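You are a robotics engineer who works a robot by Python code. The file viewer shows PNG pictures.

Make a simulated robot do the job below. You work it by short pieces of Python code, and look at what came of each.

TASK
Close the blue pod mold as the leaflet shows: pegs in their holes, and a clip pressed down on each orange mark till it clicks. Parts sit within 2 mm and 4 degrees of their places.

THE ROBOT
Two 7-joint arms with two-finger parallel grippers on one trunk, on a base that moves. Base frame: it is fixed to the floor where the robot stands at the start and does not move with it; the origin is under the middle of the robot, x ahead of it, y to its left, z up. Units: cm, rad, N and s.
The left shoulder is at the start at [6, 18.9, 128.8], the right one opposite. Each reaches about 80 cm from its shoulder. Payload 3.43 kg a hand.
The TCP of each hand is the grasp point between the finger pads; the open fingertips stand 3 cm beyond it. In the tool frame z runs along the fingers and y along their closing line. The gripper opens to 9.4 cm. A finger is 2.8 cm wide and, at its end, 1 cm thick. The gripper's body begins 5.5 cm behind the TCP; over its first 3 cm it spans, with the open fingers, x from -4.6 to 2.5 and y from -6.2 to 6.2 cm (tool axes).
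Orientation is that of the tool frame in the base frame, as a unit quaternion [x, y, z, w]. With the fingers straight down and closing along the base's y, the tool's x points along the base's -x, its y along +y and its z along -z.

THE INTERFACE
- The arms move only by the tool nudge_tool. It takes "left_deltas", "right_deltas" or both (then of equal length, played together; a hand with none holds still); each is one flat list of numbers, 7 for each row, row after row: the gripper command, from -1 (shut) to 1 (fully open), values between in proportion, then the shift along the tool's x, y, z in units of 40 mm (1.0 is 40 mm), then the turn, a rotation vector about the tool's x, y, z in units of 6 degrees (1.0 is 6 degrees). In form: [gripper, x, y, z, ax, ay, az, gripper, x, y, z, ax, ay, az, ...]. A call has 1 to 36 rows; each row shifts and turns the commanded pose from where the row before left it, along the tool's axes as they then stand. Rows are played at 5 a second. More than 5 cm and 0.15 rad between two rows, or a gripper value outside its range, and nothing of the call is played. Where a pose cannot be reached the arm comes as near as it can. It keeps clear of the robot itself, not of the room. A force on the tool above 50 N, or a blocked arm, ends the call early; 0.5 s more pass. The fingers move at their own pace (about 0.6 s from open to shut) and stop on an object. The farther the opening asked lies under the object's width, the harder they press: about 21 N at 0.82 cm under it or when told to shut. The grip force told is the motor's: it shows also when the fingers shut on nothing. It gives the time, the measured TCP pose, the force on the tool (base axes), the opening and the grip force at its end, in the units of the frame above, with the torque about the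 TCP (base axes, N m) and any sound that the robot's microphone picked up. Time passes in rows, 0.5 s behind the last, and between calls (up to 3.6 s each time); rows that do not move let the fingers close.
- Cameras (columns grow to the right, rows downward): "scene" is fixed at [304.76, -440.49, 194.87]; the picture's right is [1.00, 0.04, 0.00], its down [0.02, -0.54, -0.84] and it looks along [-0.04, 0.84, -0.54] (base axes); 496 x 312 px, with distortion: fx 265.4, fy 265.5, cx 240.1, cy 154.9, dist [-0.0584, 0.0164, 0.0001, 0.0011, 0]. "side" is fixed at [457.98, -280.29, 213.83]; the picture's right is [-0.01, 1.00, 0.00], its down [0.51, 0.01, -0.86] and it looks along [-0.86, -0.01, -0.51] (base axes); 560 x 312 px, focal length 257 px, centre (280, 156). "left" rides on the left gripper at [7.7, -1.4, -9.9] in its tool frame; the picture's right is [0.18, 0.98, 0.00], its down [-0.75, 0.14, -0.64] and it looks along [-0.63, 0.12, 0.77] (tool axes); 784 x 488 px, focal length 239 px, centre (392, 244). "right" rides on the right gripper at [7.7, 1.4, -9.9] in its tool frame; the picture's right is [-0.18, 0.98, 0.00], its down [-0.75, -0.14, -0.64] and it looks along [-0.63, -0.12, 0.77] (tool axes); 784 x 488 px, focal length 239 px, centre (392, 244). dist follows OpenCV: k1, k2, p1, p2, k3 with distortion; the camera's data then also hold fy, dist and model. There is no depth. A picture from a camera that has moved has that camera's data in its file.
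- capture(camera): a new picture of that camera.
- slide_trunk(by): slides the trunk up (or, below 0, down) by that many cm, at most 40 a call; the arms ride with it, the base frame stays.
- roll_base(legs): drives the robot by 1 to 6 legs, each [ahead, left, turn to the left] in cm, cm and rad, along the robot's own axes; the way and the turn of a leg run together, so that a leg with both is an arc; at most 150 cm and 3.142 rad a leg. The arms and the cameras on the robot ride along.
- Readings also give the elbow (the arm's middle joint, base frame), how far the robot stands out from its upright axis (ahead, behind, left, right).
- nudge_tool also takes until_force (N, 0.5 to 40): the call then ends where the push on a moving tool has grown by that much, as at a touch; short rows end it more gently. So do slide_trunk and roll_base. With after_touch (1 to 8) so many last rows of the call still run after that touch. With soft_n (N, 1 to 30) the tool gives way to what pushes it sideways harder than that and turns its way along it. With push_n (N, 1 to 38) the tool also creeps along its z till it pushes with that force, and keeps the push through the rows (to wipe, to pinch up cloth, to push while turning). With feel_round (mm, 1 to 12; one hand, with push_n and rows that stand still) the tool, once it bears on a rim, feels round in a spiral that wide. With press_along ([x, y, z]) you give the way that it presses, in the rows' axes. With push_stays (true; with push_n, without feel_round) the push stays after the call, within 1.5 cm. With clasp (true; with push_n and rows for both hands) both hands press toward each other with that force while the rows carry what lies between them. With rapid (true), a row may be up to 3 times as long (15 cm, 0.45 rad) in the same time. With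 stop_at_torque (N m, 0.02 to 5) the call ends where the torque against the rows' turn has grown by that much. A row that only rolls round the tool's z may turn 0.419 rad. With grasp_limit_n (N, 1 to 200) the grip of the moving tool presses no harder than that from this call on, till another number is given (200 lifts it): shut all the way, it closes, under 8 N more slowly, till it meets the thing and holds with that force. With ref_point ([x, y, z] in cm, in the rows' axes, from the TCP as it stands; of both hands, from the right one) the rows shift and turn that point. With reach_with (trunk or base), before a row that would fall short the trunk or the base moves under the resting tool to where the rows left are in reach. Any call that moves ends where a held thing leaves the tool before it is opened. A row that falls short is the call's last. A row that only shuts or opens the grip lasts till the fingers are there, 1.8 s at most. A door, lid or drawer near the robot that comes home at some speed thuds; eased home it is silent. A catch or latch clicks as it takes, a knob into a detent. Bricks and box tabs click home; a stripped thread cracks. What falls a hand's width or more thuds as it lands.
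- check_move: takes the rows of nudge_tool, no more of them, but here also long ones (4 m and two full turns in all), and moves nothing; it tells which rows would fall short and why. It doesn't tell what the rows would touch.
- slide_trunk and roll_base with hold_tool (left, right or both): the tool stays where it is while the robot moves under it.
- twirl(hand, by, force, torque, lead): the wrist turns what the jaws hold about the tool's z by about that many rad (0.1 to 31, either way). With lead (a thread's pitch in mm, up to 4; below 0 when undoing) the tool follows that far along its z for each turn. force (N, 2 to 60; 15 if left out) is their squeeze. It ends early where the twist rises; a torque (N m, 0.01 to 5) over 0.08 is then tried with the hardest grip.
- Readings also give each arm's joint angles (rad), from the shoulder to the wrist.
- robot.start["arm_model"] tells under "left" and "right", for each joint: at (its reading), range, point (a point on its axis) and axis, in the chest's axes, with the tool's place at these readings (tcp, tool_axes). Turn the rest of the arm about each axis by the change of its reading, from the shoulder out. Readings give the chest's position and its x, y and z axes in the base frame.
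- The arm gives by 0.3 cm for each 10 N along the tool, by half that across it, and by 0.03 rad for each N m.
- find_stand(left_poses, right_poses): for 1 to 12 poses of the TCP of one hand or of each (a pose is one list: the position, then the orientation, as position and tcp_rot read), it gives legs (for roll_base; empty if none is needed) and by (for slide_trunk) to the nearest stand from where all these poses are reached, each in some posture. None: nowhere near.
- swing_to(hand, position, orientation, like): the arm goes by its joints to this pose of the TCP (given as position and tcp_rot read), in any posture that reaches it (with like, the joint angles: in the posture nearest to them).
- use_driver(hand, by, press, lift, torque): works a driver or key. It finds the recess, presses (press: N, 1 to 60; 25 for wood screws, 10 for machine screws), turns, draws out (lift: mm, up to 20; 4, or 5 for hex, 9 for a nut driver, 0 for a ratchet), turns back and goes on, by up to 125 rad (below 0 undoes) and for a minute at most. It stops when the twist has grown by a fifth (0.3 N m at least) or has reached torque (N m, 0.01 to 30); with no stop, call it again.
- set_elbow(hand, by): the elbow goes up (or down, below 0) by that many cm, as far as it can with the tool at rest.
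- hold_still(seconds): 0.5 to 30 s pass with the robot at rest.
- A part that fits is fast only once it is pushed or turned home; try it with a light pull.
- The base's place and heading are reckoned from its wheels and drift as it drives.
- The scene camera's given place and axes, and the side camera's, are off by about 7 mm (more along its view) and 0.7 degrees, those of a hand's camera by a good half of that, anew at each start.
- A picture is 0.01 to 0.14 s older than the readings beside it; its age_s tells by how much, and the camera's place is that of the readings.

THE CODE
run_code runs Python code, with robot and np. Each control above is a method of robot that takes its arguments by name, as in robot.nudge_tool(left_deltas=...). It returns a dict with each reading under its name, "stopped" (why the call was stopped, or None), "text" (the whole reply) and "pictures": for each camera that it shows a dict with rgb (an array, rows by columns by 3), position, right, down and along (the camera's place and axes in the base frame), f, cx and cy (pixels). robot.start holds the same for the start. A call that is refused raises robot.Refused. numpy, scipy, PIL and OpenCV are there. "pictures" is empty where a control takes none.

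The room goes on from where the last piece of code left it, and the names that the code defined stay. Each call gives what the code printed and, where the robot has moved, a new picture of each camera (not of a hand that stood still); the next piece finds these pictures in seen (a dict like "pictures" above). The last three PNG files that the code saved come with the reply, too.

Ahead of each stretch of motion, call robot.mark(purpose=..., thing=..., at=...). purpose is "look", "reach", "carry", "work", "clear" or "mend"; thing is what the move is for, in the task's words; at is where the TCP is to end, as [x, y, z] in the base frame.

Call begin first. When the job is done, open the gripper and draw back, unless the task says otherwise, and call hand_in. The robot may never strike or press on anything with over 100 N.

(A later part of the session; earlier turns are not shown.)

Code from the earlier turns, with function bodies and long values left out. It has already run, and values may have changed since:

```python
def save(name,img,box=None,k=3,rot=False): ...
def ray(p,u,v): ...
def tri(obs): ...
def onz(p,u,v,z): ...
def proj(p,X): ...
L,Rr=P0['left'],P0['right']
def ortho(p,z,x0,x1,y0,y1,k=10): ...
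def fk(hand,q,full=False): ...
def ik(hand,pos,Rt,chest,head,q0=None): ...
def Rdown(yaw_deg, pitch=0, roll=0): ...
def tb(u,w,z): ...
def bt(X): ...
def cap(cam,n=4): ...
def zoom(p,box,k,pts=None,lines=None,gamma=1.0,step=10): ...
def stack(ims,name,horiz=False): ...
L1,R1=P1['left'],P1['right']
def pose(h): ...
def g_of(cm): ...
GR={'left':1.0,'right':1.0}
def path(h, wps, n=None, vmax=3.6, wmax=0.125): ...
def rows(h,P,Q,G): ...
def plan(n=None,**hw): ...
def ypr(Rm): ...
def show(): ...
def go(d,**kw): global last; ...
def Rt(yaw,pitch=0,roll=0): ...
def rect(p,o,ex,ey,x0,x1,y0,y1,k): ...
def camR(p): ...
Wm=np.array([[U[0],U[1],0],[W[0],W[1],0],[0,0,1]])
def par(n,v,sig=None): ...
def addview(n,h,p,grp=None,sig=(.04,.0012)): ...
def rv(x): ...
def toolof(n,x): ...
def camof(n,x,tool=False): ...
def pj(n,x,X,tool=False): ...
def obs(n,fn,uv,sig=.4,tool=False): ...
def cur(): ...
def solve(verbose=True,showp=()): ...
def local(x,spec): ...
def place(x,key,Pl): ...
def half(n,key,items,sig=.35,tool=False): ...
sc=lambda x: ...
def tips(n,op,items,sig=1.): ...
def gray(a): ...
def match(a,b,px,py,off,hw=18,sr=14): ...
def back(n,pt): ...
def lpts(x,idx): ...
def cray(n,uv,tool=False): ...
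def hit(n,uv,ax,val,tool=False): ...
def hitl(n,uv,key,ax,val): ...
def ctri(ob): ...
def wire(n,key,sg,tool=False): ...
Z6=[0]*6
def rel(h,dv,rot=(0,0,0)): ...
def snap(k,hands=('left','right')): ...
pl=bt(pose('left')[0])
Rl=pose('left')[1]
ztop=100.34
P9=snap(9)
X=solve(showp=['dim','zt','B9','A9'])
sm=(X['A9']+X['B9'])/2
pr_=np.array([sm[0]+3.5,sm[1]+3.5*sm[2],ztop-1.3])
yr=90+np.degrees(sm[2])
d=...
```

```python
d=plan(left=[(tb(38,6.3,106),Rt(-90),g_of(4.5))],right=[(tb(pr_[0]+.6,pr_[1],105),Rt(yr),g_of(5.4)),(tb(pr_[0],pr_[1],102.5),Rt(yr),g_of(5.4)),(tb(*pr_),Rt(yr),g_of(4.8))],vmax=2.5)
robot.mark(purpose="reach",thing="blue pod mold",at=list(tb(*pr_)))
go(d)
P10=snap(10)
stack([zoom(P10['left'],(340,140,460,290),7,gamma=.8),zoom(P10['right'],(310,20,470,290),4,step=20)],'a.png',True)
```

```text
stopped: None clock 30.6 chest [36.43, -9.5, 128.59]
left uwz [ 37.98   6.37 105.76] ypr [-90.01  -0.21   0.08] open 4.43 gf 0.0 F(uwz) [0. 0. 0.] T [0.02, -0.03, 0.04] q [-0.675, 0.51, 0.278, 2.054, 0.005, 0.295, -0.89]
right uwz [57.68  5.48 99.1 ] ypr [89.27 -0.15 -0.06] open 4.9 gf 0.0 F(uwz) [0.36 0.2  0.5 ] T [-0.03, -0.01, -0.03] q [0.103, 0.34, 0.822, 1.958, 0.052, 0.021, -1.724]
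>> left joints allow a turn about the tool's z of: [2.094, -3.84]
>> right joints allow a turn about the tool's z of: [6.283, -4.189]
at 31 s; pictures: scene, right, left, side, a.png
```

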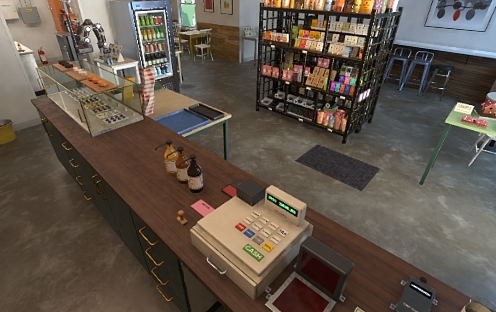

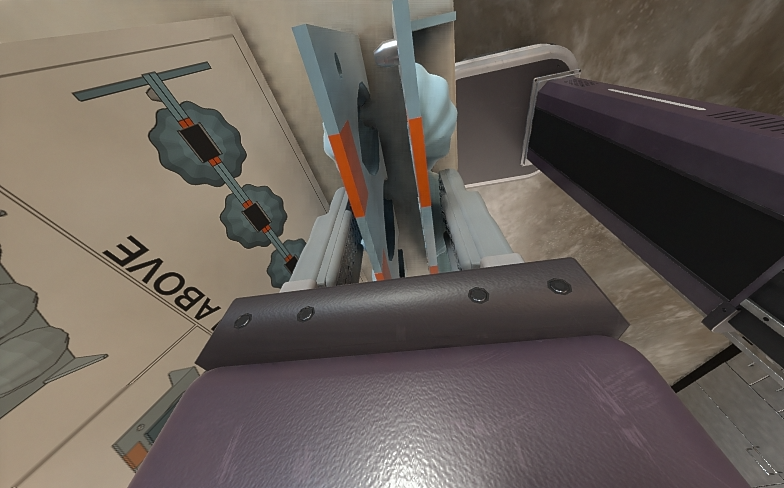

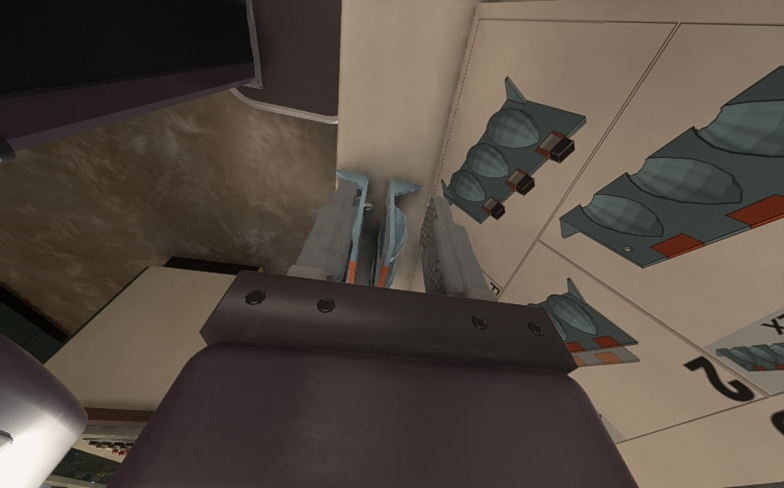

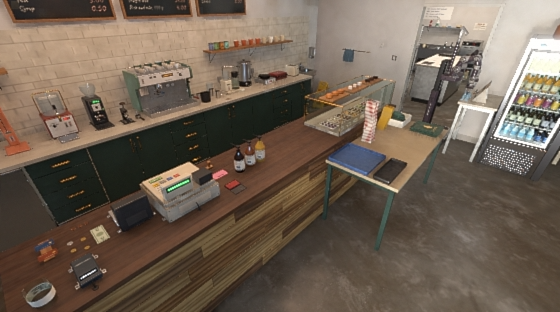

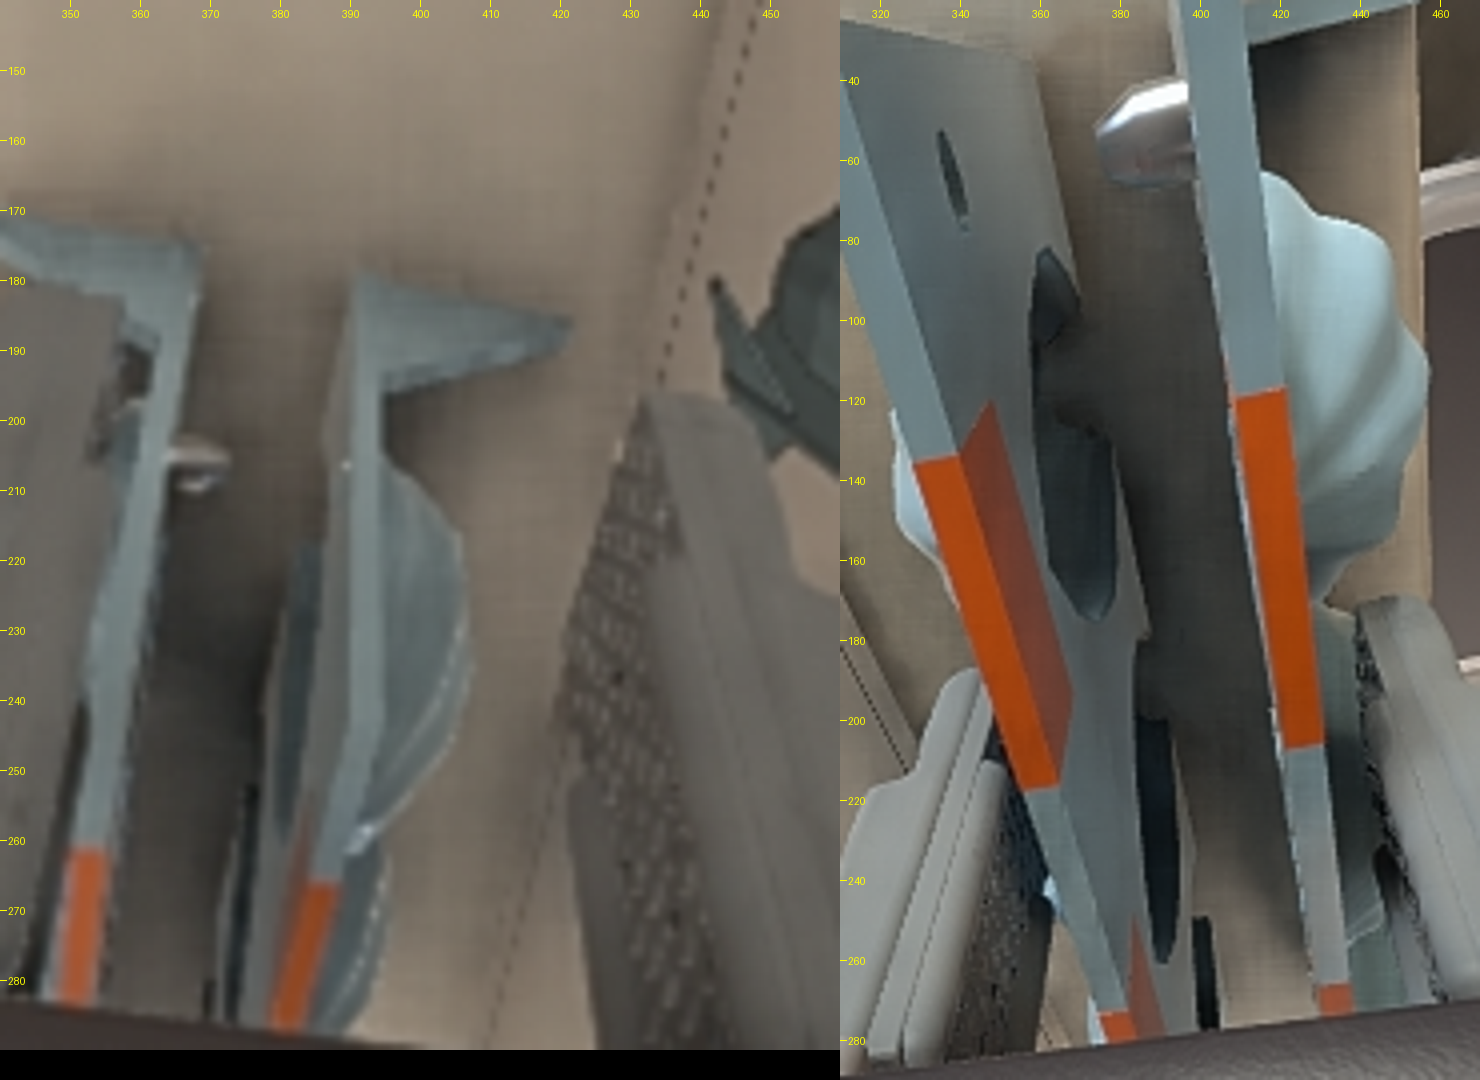

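```python
robot.mark(purpose="work",thing="blue pod mold, pegs into their holes",at=list(rel('right',(0,.2,0))[0]))
dr=[]
for i,o in enumerate([4.3,3.8,3.45,3.1,2.75,2.4]): dr+=[g_of(o),0,-.025 if i<2 else 0,0,0,0,0]
go({'right_deltas':dr})
P11=snap(11)
stack([zoom(P11['left'],(340,150,440,290),8,gamma=.8),zoom(P11['right'],(320,0,460,280),4,step=20)],'a.png',True)
```

```text
stopped: None clock 32.4 chest [36.44, -9.49, 128.59]
left uwz [ 38.     6.38 105.77] ypr [-90.01  -0.21   0.08] open 4.43 gf 0.0 F(uwz) [-0.1   0.99 -0.7 ] T [0.0, -0.01, -0.03] q [-0.677, 0.51, 0.278, 2.054, 0.003, 0.295, -0.887]
right uwz [57.62  5.79 99.1 ] ypr [89.27 -0.15 -0.06] open 2.4 gf 0.1 F(uwz) [-0.08 -0.21 -0.7 ] T [0.0, 0.0, -0.03] q [0.103, 0.347, 0.815, 1.955, 0.051, 0.024, -1.723]
>> right joints allow a turn about the tool's z of: [6.283, -4.189]
at 32 s; pictures: scene, right, side, a.png
```

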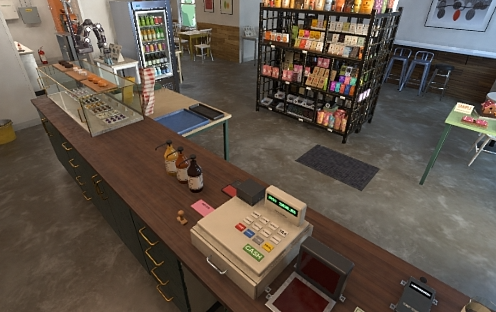

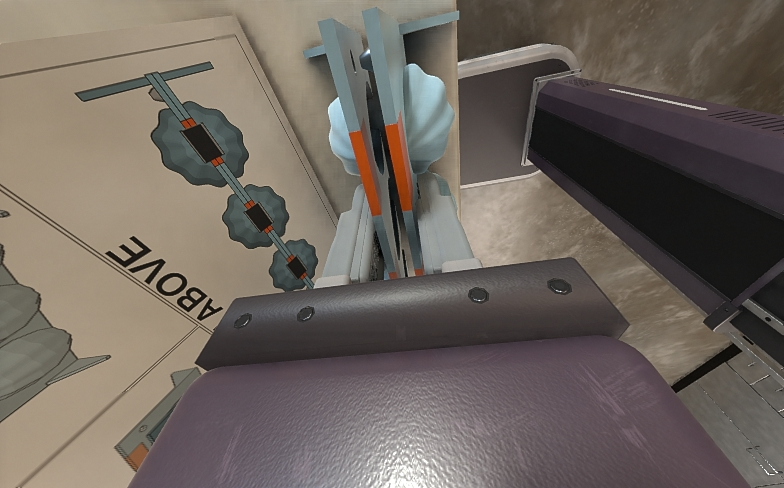

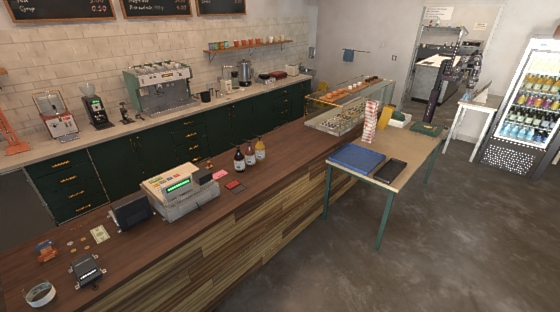

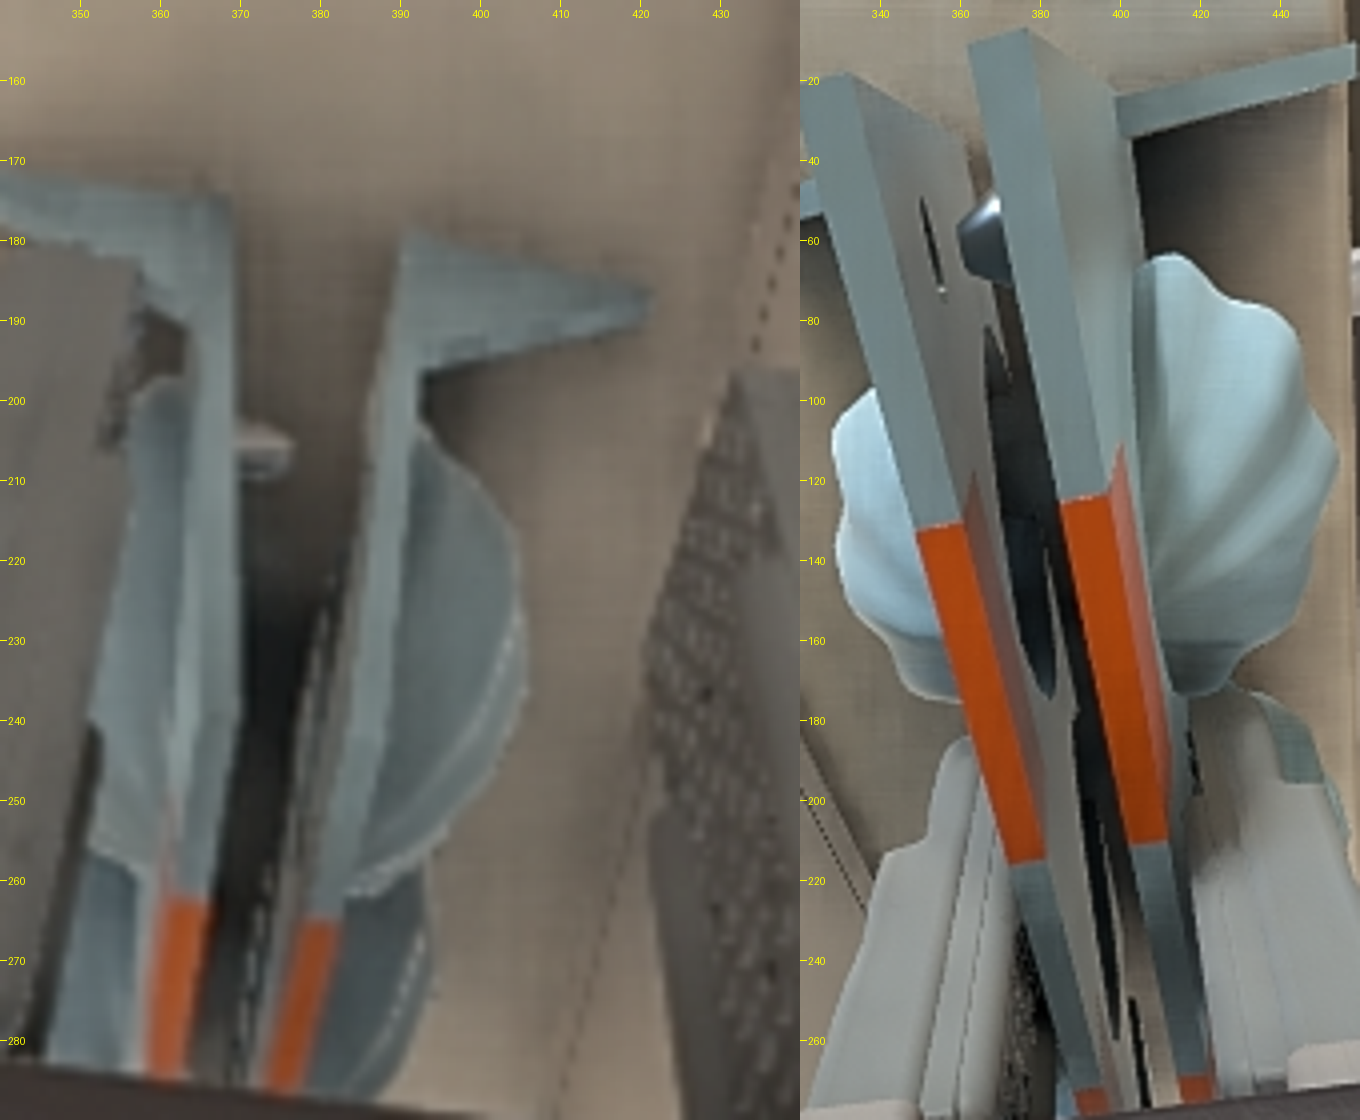

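```python
dr=[]
for o in [2.05,1.7,1.35,1.0,.65,0,0]: dr+=[g_of(o)]+Z6
go({'right_deltas':dr})
P12=snap(12)
stack([zoom(P12['left'],(340,150,440,290),8,gamma=.8),zoom(P12['right'],(310,0,450,280),4,step=20)],'a.png',True)
```

```text
stopped: None clock 43.8 chest [36.43, -9.5, 128.59]
left uwz [ 38.     6.38 105.77] ypr [-90.01  -0.21   0.08] open 4.43 gf 0.0 F(uwz) [ 0.38  0.62 -0.7 ] T [0.02, -0.02, 0.0] q [-0.677, 0.511, 0.278, 2.054, 0.003, 0.295, -0.887]
right uwz [57.66  5.72 99.19] ypr [89.37 -0.15 -0.06] open 1.2 gf 20.9 F(uwz) [-0.42  0.02  0.9 ] T [0.06, 0.1, 0.02] q [0.105, 0.339, 0.826, 1.951, 0.065, 0.024, -1.74]
>> right joints allow a turn about the tool's z of: [6.283, -4.189]
at 47 s; pictures: scene, right, side, a.png
```

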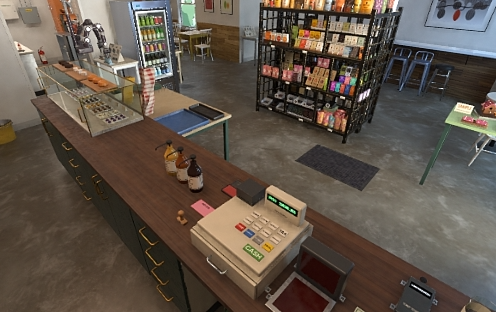

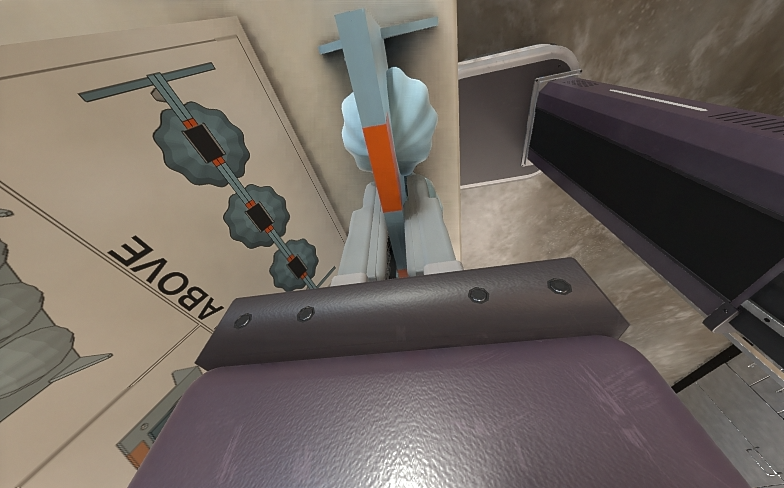

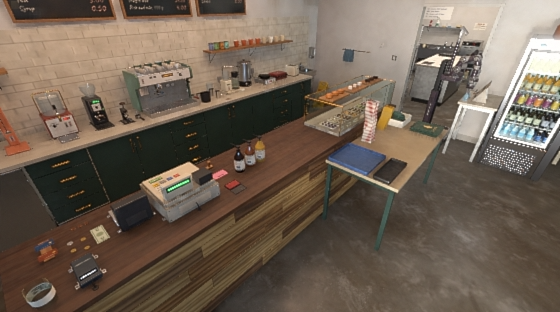

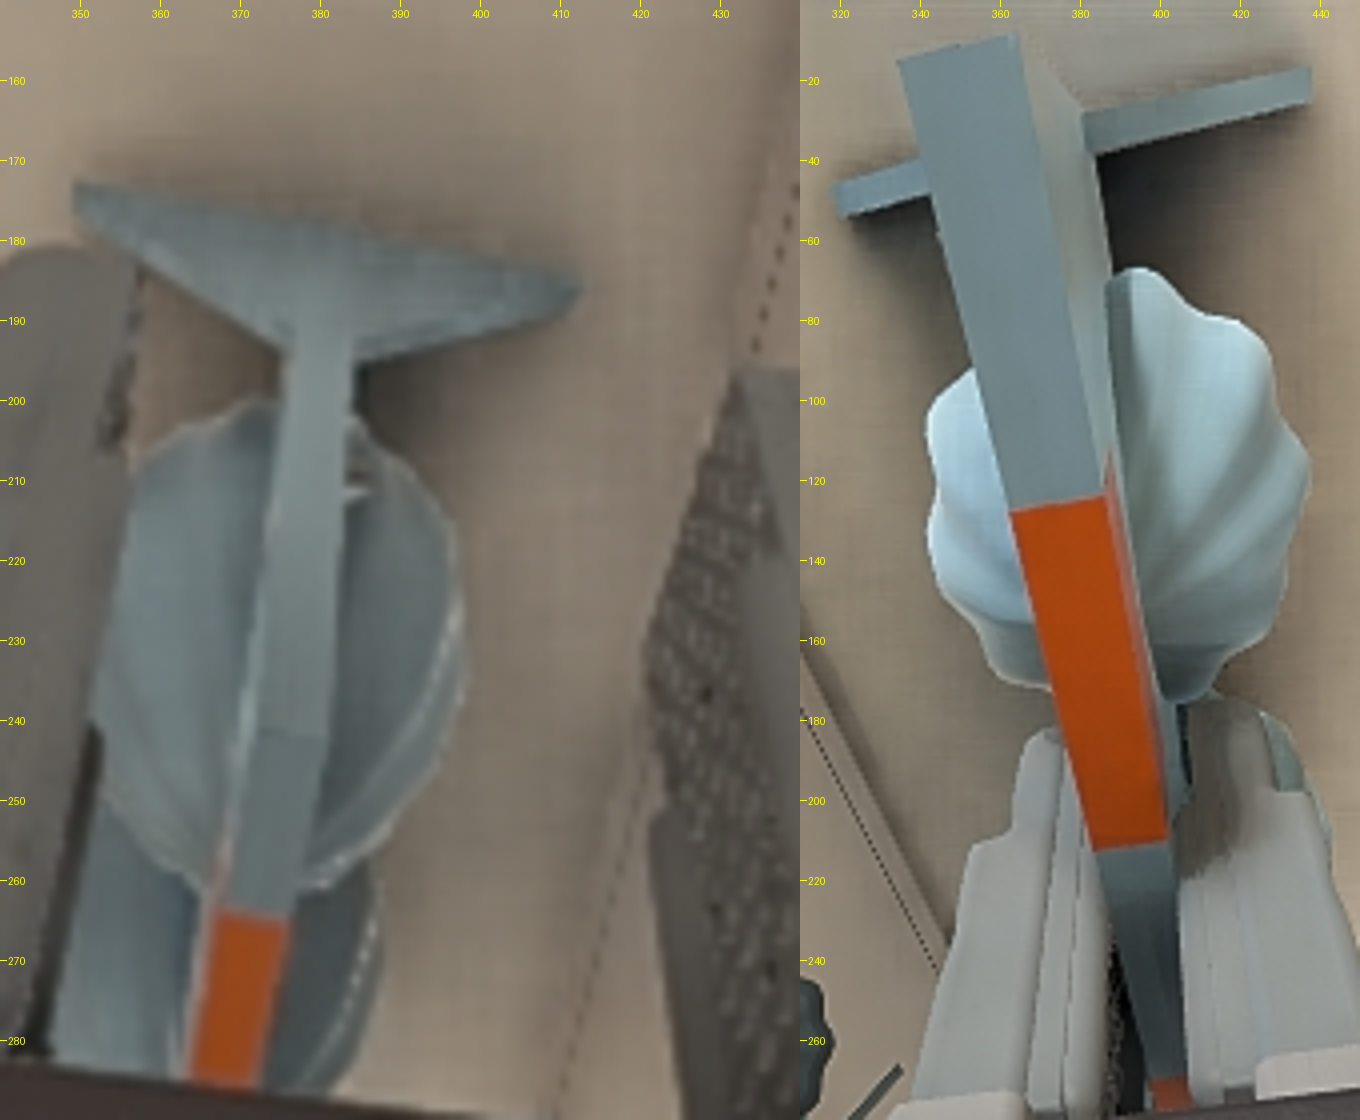

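```python
par('M12',[54.25,5.8,-.01])
half('R12','M12',[('Rend',1,0,334.2,15.0),('Rend',-1,0,363.8,8.2),(5,1,0,362.5,127.8),(5,-1,0,385.9,123.5),(4,1,0,382.7,213),(4,-1,0,402,209.8),(3,1,0,397,270.8),(3,-1,0,412.5,268.5),(5,-1,'m',387.5,112)][:7],.6)
half('L12','M12',[('Lend',-1,0,371.6,241),('Lend',1,0,381.2,242.2),(0,-1,0,367.3,263.7),(0,1,0,376.4,265.0)],.5)
X=solve(False);print(X['M12'],X['zt']+X['dim'][1])
for n,pts in {'c1':[(454,107.3),(451.8,120.3),(474,111),(470.5,123.8)],'c2':[(495,115.3),(490.5,127.5),(513.3,119),(508,131)],'c3':[(534,123),(528.5,134.5),(551.3,126.8),(545.3,138)]}.items():
    q=np.array([hit('L1',uv,2,92.7) for uv in pts]);print(n,q.mean(0),q[:,:2].ravel())
print('table left edge',hit('L1',(616,25),2,87.7),hit('L1',(505,233),2,87.7),hit('L2',(503,211),2,87.7),hit('L2',(500,5),2,87.7))
# vertical edges of the door frame: plan-view rays from the start picture and the second one
def planx(a,b):
    (o1,d1),(o2,d2)=a,b;t=np.linalg.solve(np.array([d1[:2],-d2[:2]]).T,(o2-o1)[:2]);return (o1+d1*t[0])[:2]
def r0(p,u,v): o,dd=ray(p,u,v);return bt(o),Wm@dd
print('casing far edge',planx(r0(L,700,86),cray('L1',(700,82))),'casing near edge',planx(r0(L,700,29),cray('L1',(700,13))))
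print('floor',bt(onz(Rr,519,19,0)),bt(onz(Rr,528,27,0)),bt(onz(Rr,556,51,0)),bt(onz(Rr,594,95,0)))
zoom(L1,(480,0,784,260),4,gamma=.8,step=20).save('a.png')
sd=cap('side',6);sc_=cap('scene',6)
stack([zoom(sd,(430,25,520,125),9),zoom(sc_,(50,0,140,85),9)],'b.png',True)
```

```text
[54.28  5.87 -0.02] [100.37]
c1 [15.46 11.17 92.7 ] [16.76 10.5  16.55 11.86 14.32 10.46 14.2  11.84]
c2 [10.51 11.14 92.7 ] [11.69 10.47 11.64 11.81  9.37 10.46  9.35 11.82]
c3 [ 5.52 11.11 92.7 ] [ 6.69 10.44  6.65 11.76  4.39 10.46  4.36 11.77]
table left edge [ 0.28  0.23 87.7 ] [-1.24 29.79 87.7 ] [-0.27 47.59 87.7 ] [-0.43 26.18 87.7 ]
casing far edge [-0.66  4.2 ] casing near edge [-0.55 -0.28]
floor [-1.36  0.26  0.  ] [-1.69  4.83  0.  ] [-2.97 19.8   0.  ] [-2.65 46.71  0.  ]
at 52 s; pictures: a.png, b.png
```

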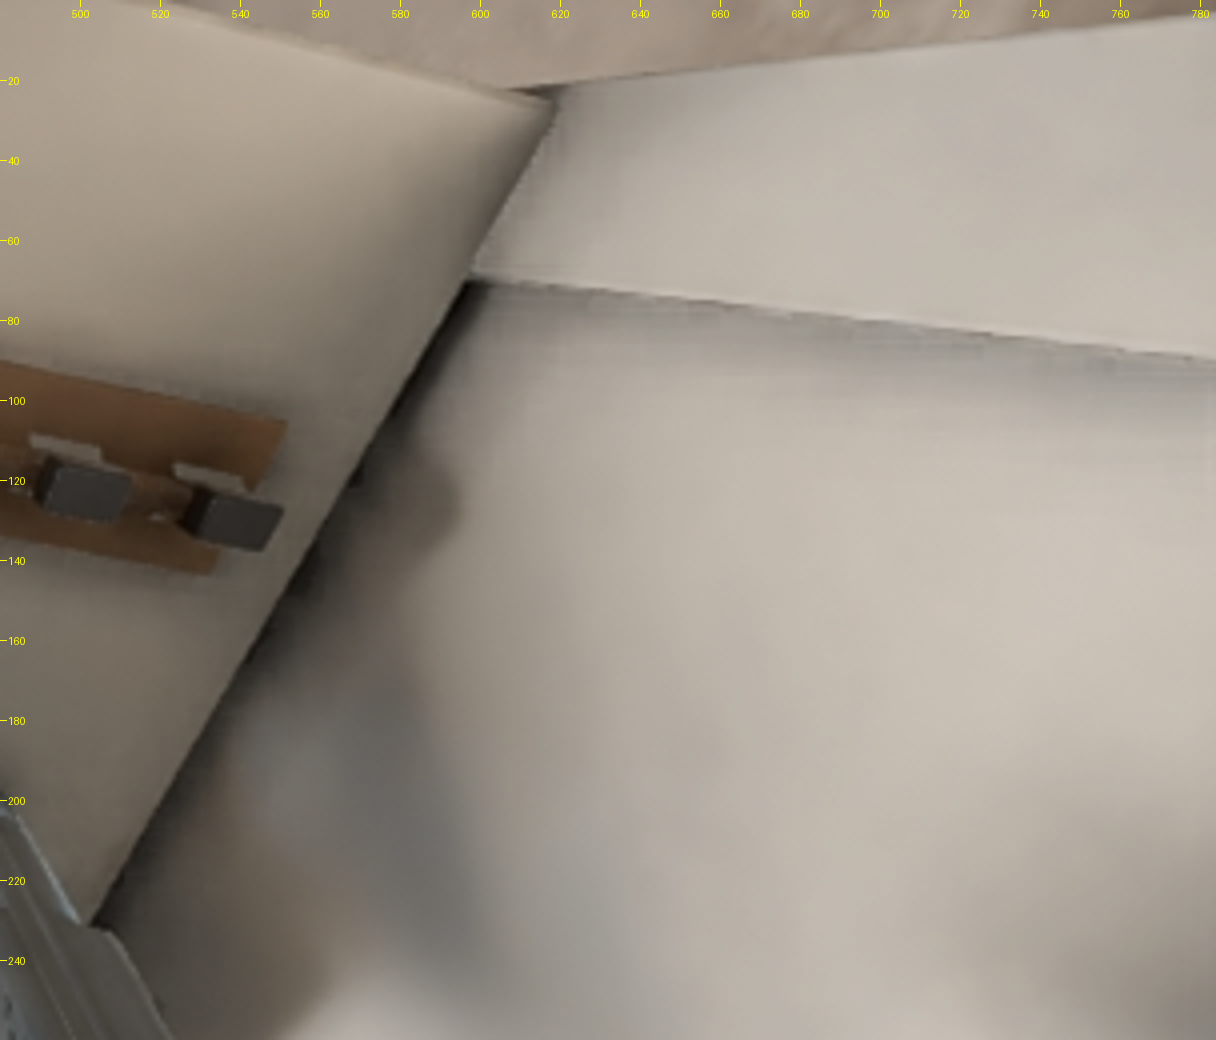

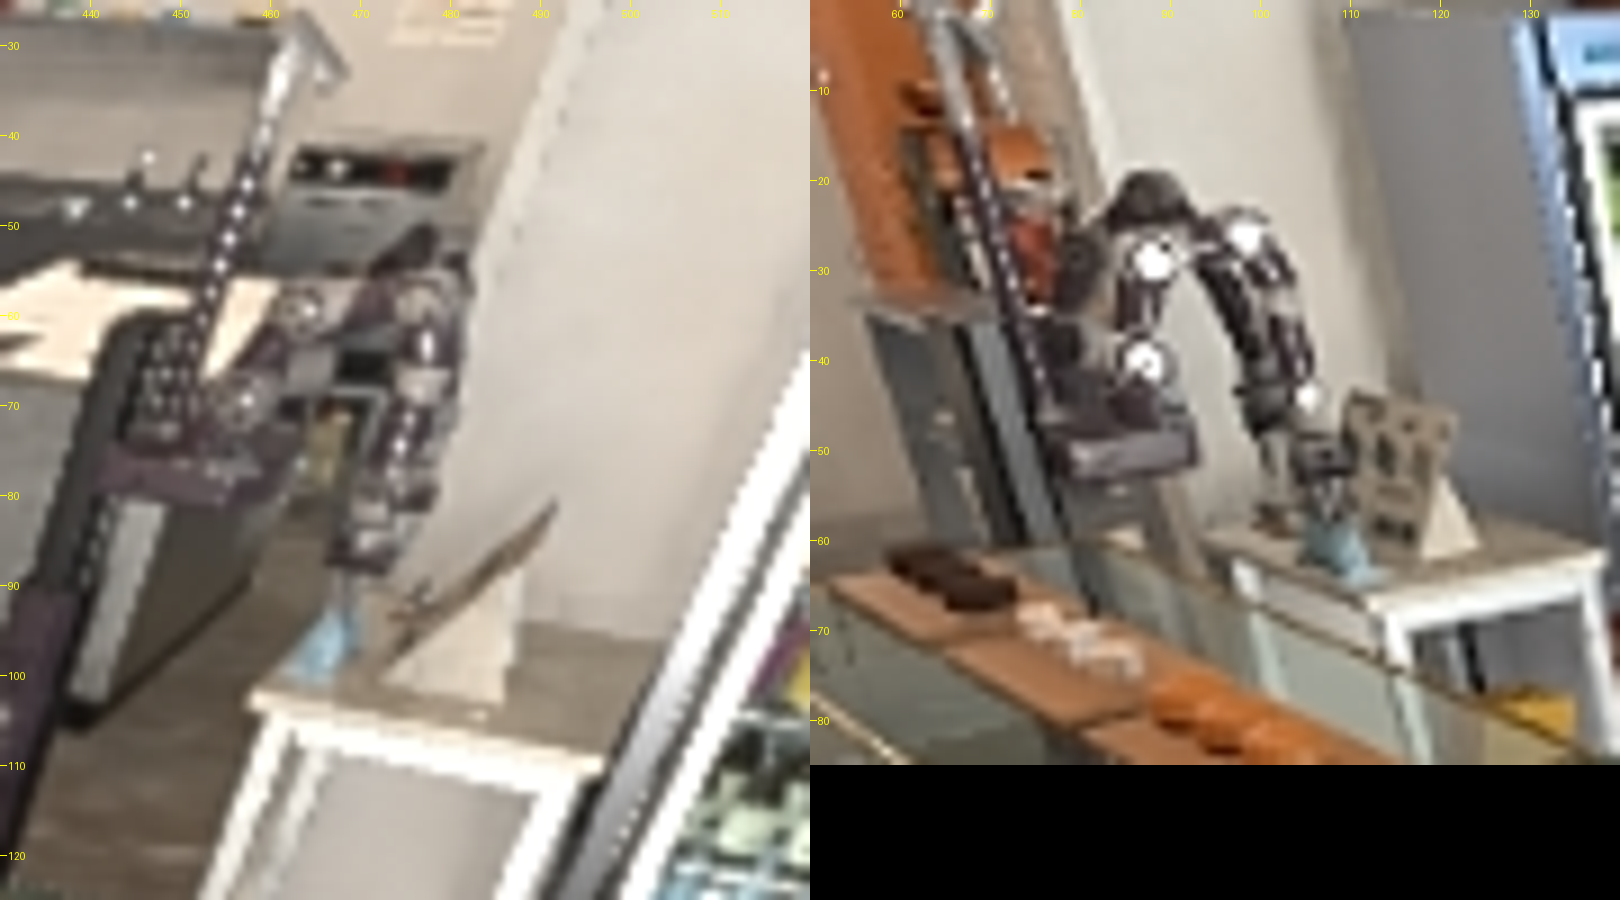

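```python
print(robot.check_move(**plan(left=[(tb(47.3,6,107),Rt(-91),-1),(tb(47.3,6,103),Rt(-91),-1)]))['text'])
c1=np.array([15.46,11.17,92.7])
robot.mark(purpose="reach",thing="clip",at=list(tb(*(c1+[0,0,5]))))
go(plan(left=[(tb(22,9.8,102),Rt(-90),g_of(4)),(tb(*(c1+[0,0,5])),Rt(-89.7),g_of(3.8))]))
P13=snap(13,('left',))
zoom(P13['left'],(350,0,480,230),7,gamma=.7).save('a.png')
```

```text
every row is in reach
stopped: None clock 57.5 chest [36.34, -9.22, 128.66]
left uwz [15.43 11.08 97.57] ypr [-89.61  -0.08  -0.21] open 3.83 gf 0.1 F(uwz) [ 0.7  -0.17  0.5 ] T [-0.03, -0.01, -0.02] q [0.061, 0.674, 0.426, 2.0, 0.009, 0.044, -1.623]
right uwz [57.65  5.83 99.29] ypr [89.37 -0.04 -0.11] open 1.2 gf 20.8 F(uwz) [-1.07 -0.17  0.2 ] T [0.05, 0.07, 0.01] q [0.105, 0.34, 0.822, 1.955, 0.061, 0.023, -1.737]
>> left joints allow a turn about the tool's z of: [4.189, -6.283]
at 59 s; pictures: scene, left, side, a.png
```

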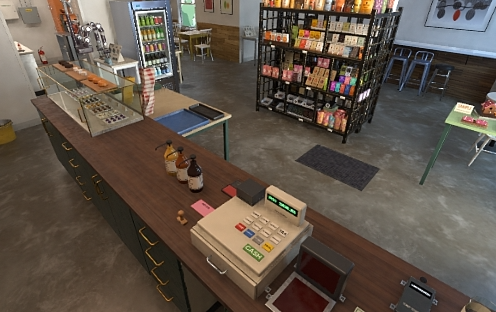

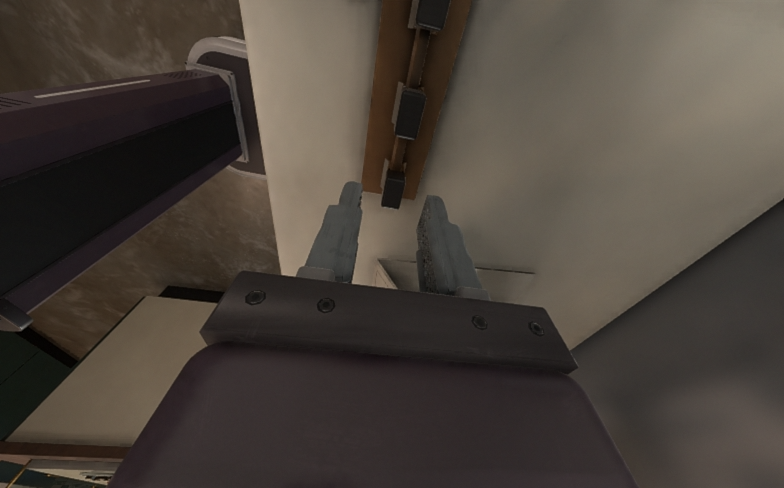

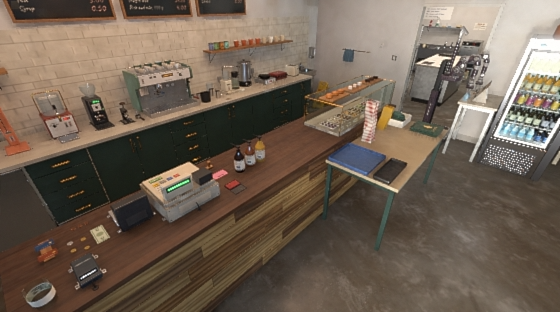

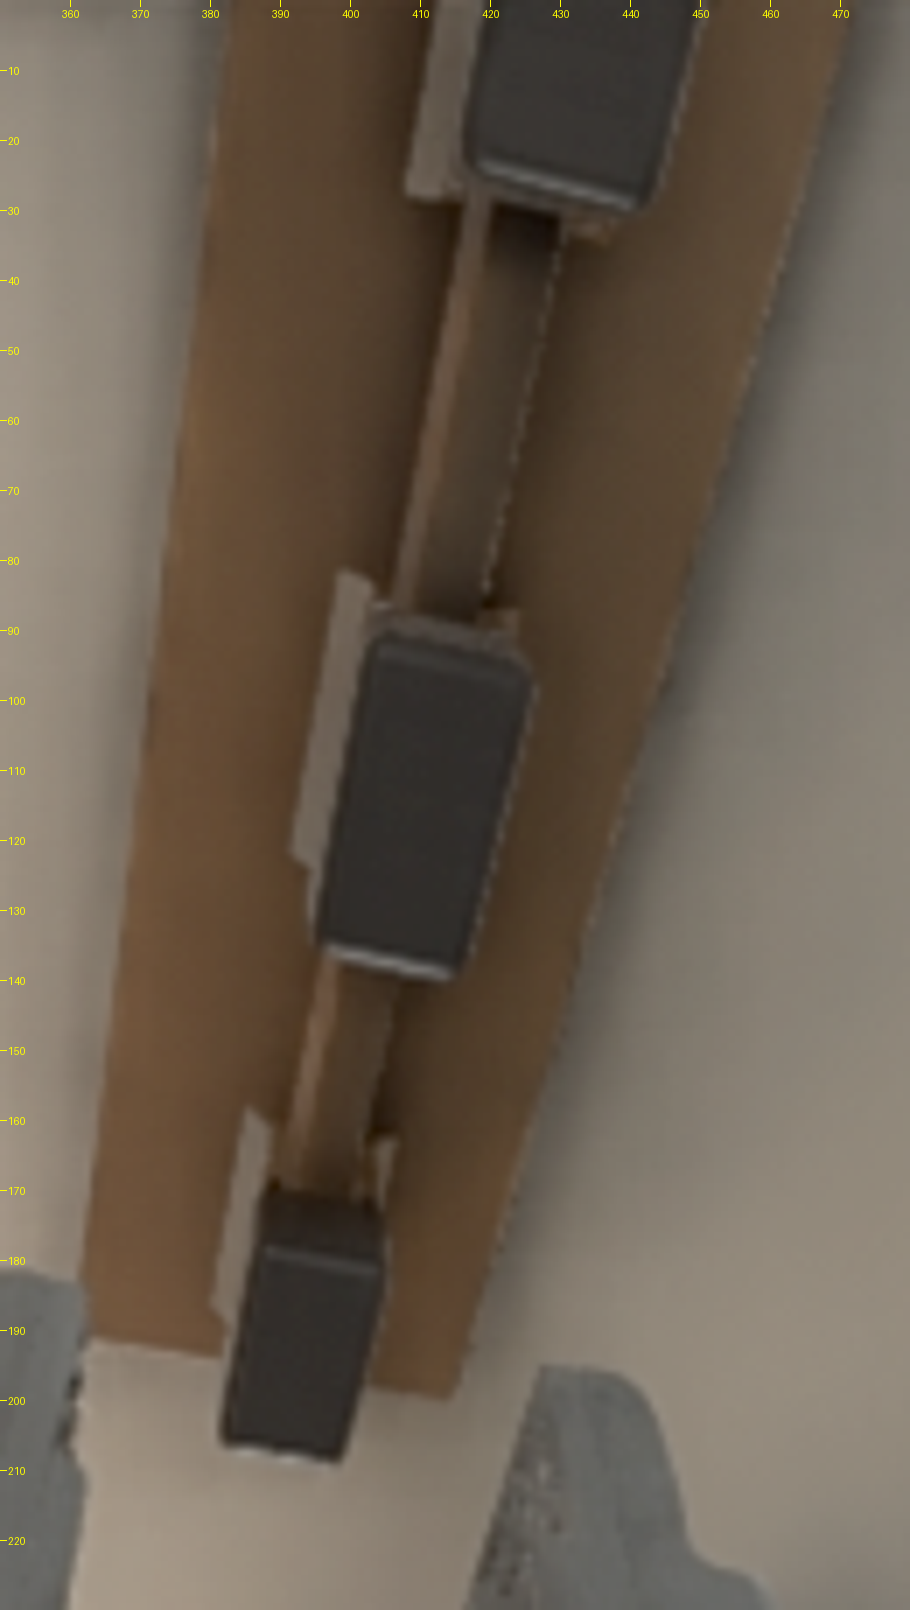

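```python
par('cd',[2.4,1.4,1.4,3.4,1.8],[.3,.3,.5,.6,.3])
def cl_local(x,spec):
    a,b,hb,hl,bl=x['cd'];return np.array([[i*a/2,j*(bl if k=='l' else b)/2,{'t':0,'b':-hb,'l':-hl}[k]] for i,j,k in spec])
def cplace(x,key,Pl):
    q=x[key];return Pl@rv([0,0,q[3]] if len(q)==4 else q[3:]).T+q[:3]
def clip(n,key,items,sig=.5,tool=False):
    spec=[i[:3] for i in items];obs(n,lambda x:cplace(x,key,cl_local(x,spec)),[i[3:] for i in items],sig,tool)
par('c1',[15.46,11.17,92.7,0]);par('c2',[10.5,11.14,92.7,0]);par('c3',[5.5,11.1,92.7,0])
clip('L13','c1',[(-1,-1,'t',386.3,178.3),(-1,1,'t',405.3,181.2),(1,-1,'t',381.2,206.8),(1,1,'t',398.7,209.5),(-1,-1,'b',387,170),(-1,1,'b',404.3,172.5),(-1,-1,'l',385.2,157.8),(-1,1,'l',406.8,162),(1,-1,'l',380.2,186.5)])
clip('L13','c2',[(-1,-1,'t',402.3,92.3),(-1,1,'t',426.7,97.3),(1,-1,'t',394.8,135.8),(1,1,'t',416.3,139.8),(-1,-1,'l',398.3,81.2),(1,-1,'l',391.3,121.8),(-1,1,'l',424.3,86.8)])
clip('L13','c3',[(1,-1,'t',416,23.5),(1,1,'t',443,30),(1,-1,'l',407.6,27.7)])
clip('R1','c1',[(1,-1,'t',741.8,104.8),(1,1,'t',733,117.8),(-1,-1,'t',770.5,98.5),(-1,1,'t',760.5,112.5),(1,-1,'b',725.5,102),(1,1,'b',718.3,114.5),(1,-1,'l',707,96.5),(-1,-1,'l',735,90.7)],.7)
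clip('L1','c1',[(1,-1,'t',454,107.3),(1,1,'t',451.8,120.3),(-1,-1,'t',474,111),(-1,1,'t',470.5,123.8),(1,-1,'l',449.7,100.3),(-1,-1,'l',468.5,104)])
clip('L1','c2',[(1,-1,'t',495,115.3),(1,1,'t',490.5,127.5),(-1,-1,'t',513.3,119),(-1,1,'t',508,131)])
clip('L1','c3',[(1,-1,'t',534,123),(1,1,'t',528.5,134.5),(-1,-1,'t',551.3,126.8),(-1,1,'t',545.3,138)])
X=solve(showp=['cd','c1','c2','c3','M12','camleft','camright','tip']);print(X['zt']+X['dim'][1]);print(toolof('L13',X)[0],bt(pose('left')[0]))
print('rail end',hit('L13',(431.5,217),1,3.83/2-.2,True),hit('R7',(335,213),0,1.35,True),hit('R7',(348.5,248),0,-1.1,True))
```

```text
res [('R1', 0.21), ('R2', 0.34), ('L2', 0.12), ('L1', 0.19), ('L1', 0.09), ('R1', 0.12), ('L1', 0.56), ('L2', 0.37), ('R1', 0.33), ('R2', 0.36), ('L1', 0.54), ('L2', 0.89), ('R1', 0.66), ('R2', 1.93), ('L1', 0.11), ('R1', 0.13), ('R2', 0.07), ('L3', 0.23), ('L4', 0.34), ('L5', 0.11), ('L7', 0.17), ('L7', 0.17), ('R7', 0.18), ('R7', 0.13), ('L8', 0.15), ('L8', 0.14), ('R7', 0.13), ('L9', 0.21), ('L9', 0.23), ('R9', 0.13), ('R9', 0.18), ('R12', 0.52), ('L12', 0.14), ('L13', 0.43), ('L13', 0.72), ('L13', 0.49), ('R1', 0.71), ('L1', 0.52), ('L1', 0.24), ('L1', 0.27)]
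cd [2.308 1.297 1.376 3.351 1.732] +- [0.022 0.017 0.05  0.053 0.03 ]
c1 [15.433 11.215 92.674  0.022] +- [0.053 0.053 0.152 0.008]
c2 [10.471 11.215 92.631  0.014] +- [0.058 0.056 0.171 0.009]
c3 [ 5.473 11.19  92.617  0.021] +- [0.081 0.061 0.2   0.013]
M12 [54.274  5.864 -0.018] +- [0.062 0.059 0.003]
camleft [ 0.277  0.12  -0.155  0.005 -0.002  0.002] +- [0.045 0.027 0.141 0.001 0.001 0.002]
camright [-0.574 -0.468  0.103  0.004  0.001  0.002] +- [0.044 0.02  0.141 0.001 0.001 0.001]
tip [1.375 2.999 0.067] +- [0.033 0.13  0.025]
[100.37]
[15.44 11.15 97.51] [15.43 11.08 97.57]
rail end [ 1.8   1.72 -0.15] [ 1.35 -3.06  0.34] [-1.1  -3.14  0.44]
at 59 s; pictures: none, as the robot has not moved
```

```python
w1=rel('left',(0,.06,-3.96),(0,0,.004))
robot.mark(purpose="reach",thing="clip",at=list(w1[0]))
d=plan(n=5,left=[(*w1,g_of(2.6))]);d['left_deltas']+=[-1]+Z6
go(d)
P14=snap(14,('left',))
zoom(P14['left'],(355,150,440,250),10,gamma=.6).save('a.png')
```

```text
stopped: None clock 61.4 chest [36.34, -9.22, 128.66]
left uwz [15.4  11.11 93.65] ypr [-89.75   0.02  -0.26] open 1.3 gf 20.7 F(uwz) [-0.08 -0.21  0.3 ] T [0.02, -0.01, 0.04] q [0.063, 0.792, 0.463, 1.915, -0.002, -0.024, -1.613]
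right uwz [57.6   5.82 99.29] ypr [89.37 -0.04 -0.11] open 1.2 gf 21.2 F(uwz) [ 0.32  0.84 -0.4 ] T [-0.09, -0.04, -0.02] q [0.103, 0.34, 0.822, 1.955, 0.061, 0.021, -1.735]
>> left joints allow a turn about the tool's z of: [4.189, -6.283]
at 63 s; pictures: scene, left, side, a.png
```

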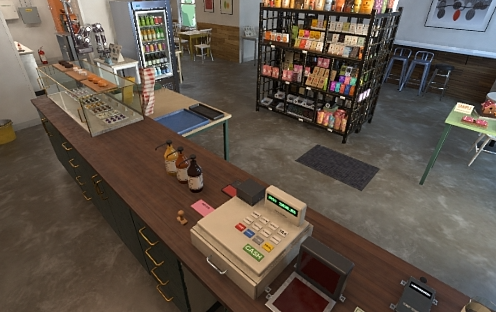

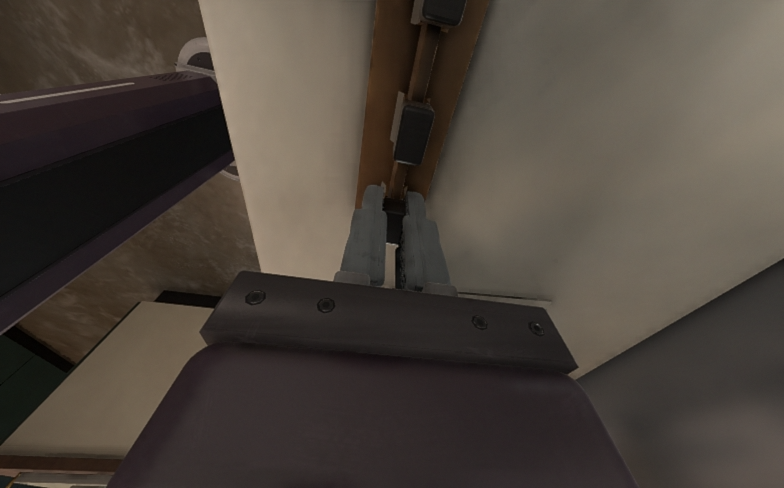

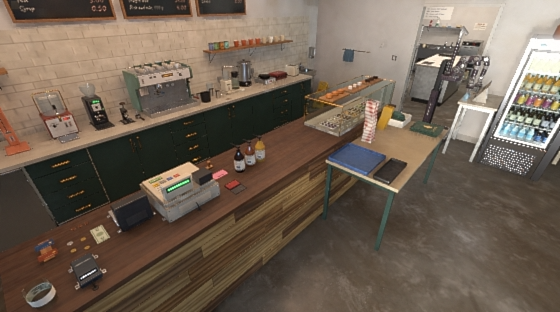

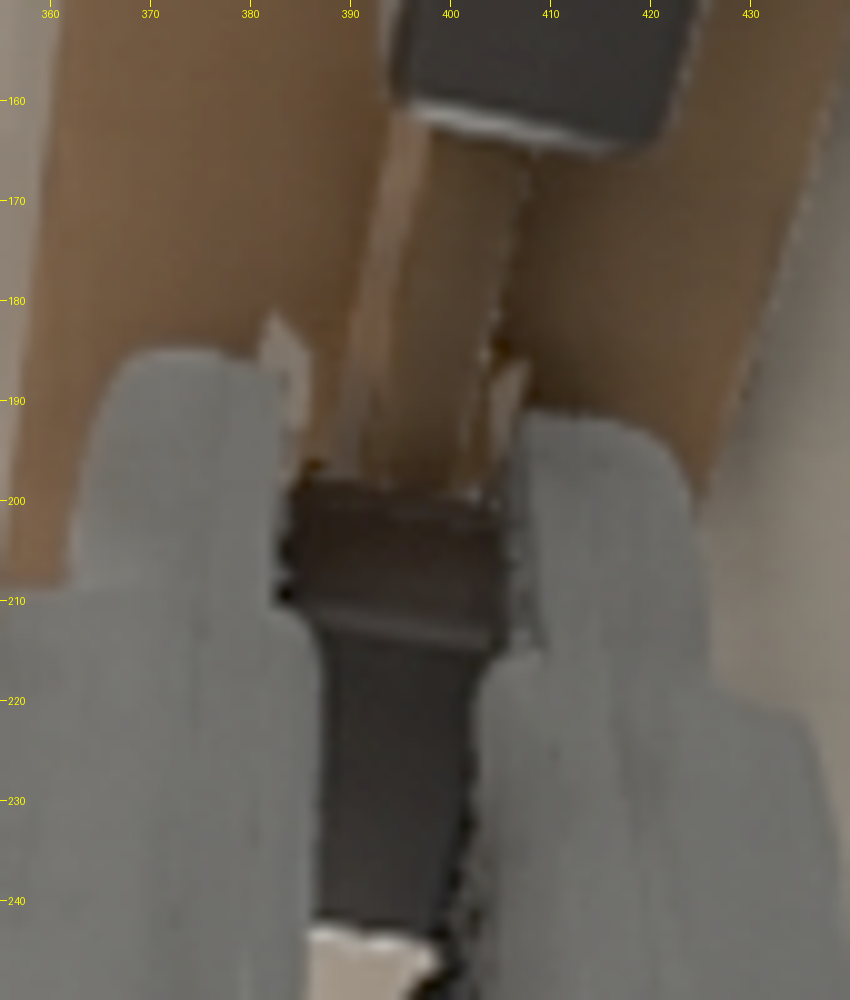

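```python
pl=bt(pose('left')[0]);mk=place(X,'M12',np.array([[-7,0,0]]))[0];ym=np.degrees(X['M12'][2]);print(mk,ym)
tgt=mk+[0,0,5.1]
robot.mark(purpose="carry",thing="clip",at=list(tb(*tgt)))
d=plan(left=[(tb(pl[0],pl[1],pl[2]+3.2),Rt(-89.75),-1),(tb(24,9.5,102.5),Rt(-90),-1),(tb(40,6.4,106.5),Rt(-90.7),-1),(tb(*tgt),Rt(-90+ym),-1)],vmax=3.0)
go(d)
P15=snap(15)
stack([zoom(P15['left'],(365,115,440,250),10,gamma=.6),zoom(P15['right'],(310,0,450,280),4,step=20)],'a.png',True)
```

```text
[ 47.28   5.99 100.37] -1.0077381004809314
stopped: None clock 67.5 chest [36.43, -9.42, 128.6]
left uwz [ 47.31   6.29 105.59] ypr [-90.48  -0.19  -0.17] open 1.3 gf 21.3 F(uwz) [-0.43 -0.12  0.3 ] T [0.02, -0.02, -0.02] q [-0.859, 0.639, 0.25, 1.782, 0.007, 0.468, -0.716]
right uwz [57.7   5.82 99.29] ypr [89.37 -0.04 -0.11] open 1.2 gf 21.3 F(uwz) [ 0.06 -0.36  0.8 ] T [-0.09, -0.08, 0.0] q [0.103, 0.342, 0.819, 1.957, 0.058, 0.023, -1.733]
>> left joints allow a turn about the tool's z of: [2.269, -2.269]
at 71 s; pictures: scene, left, side, a.png
```

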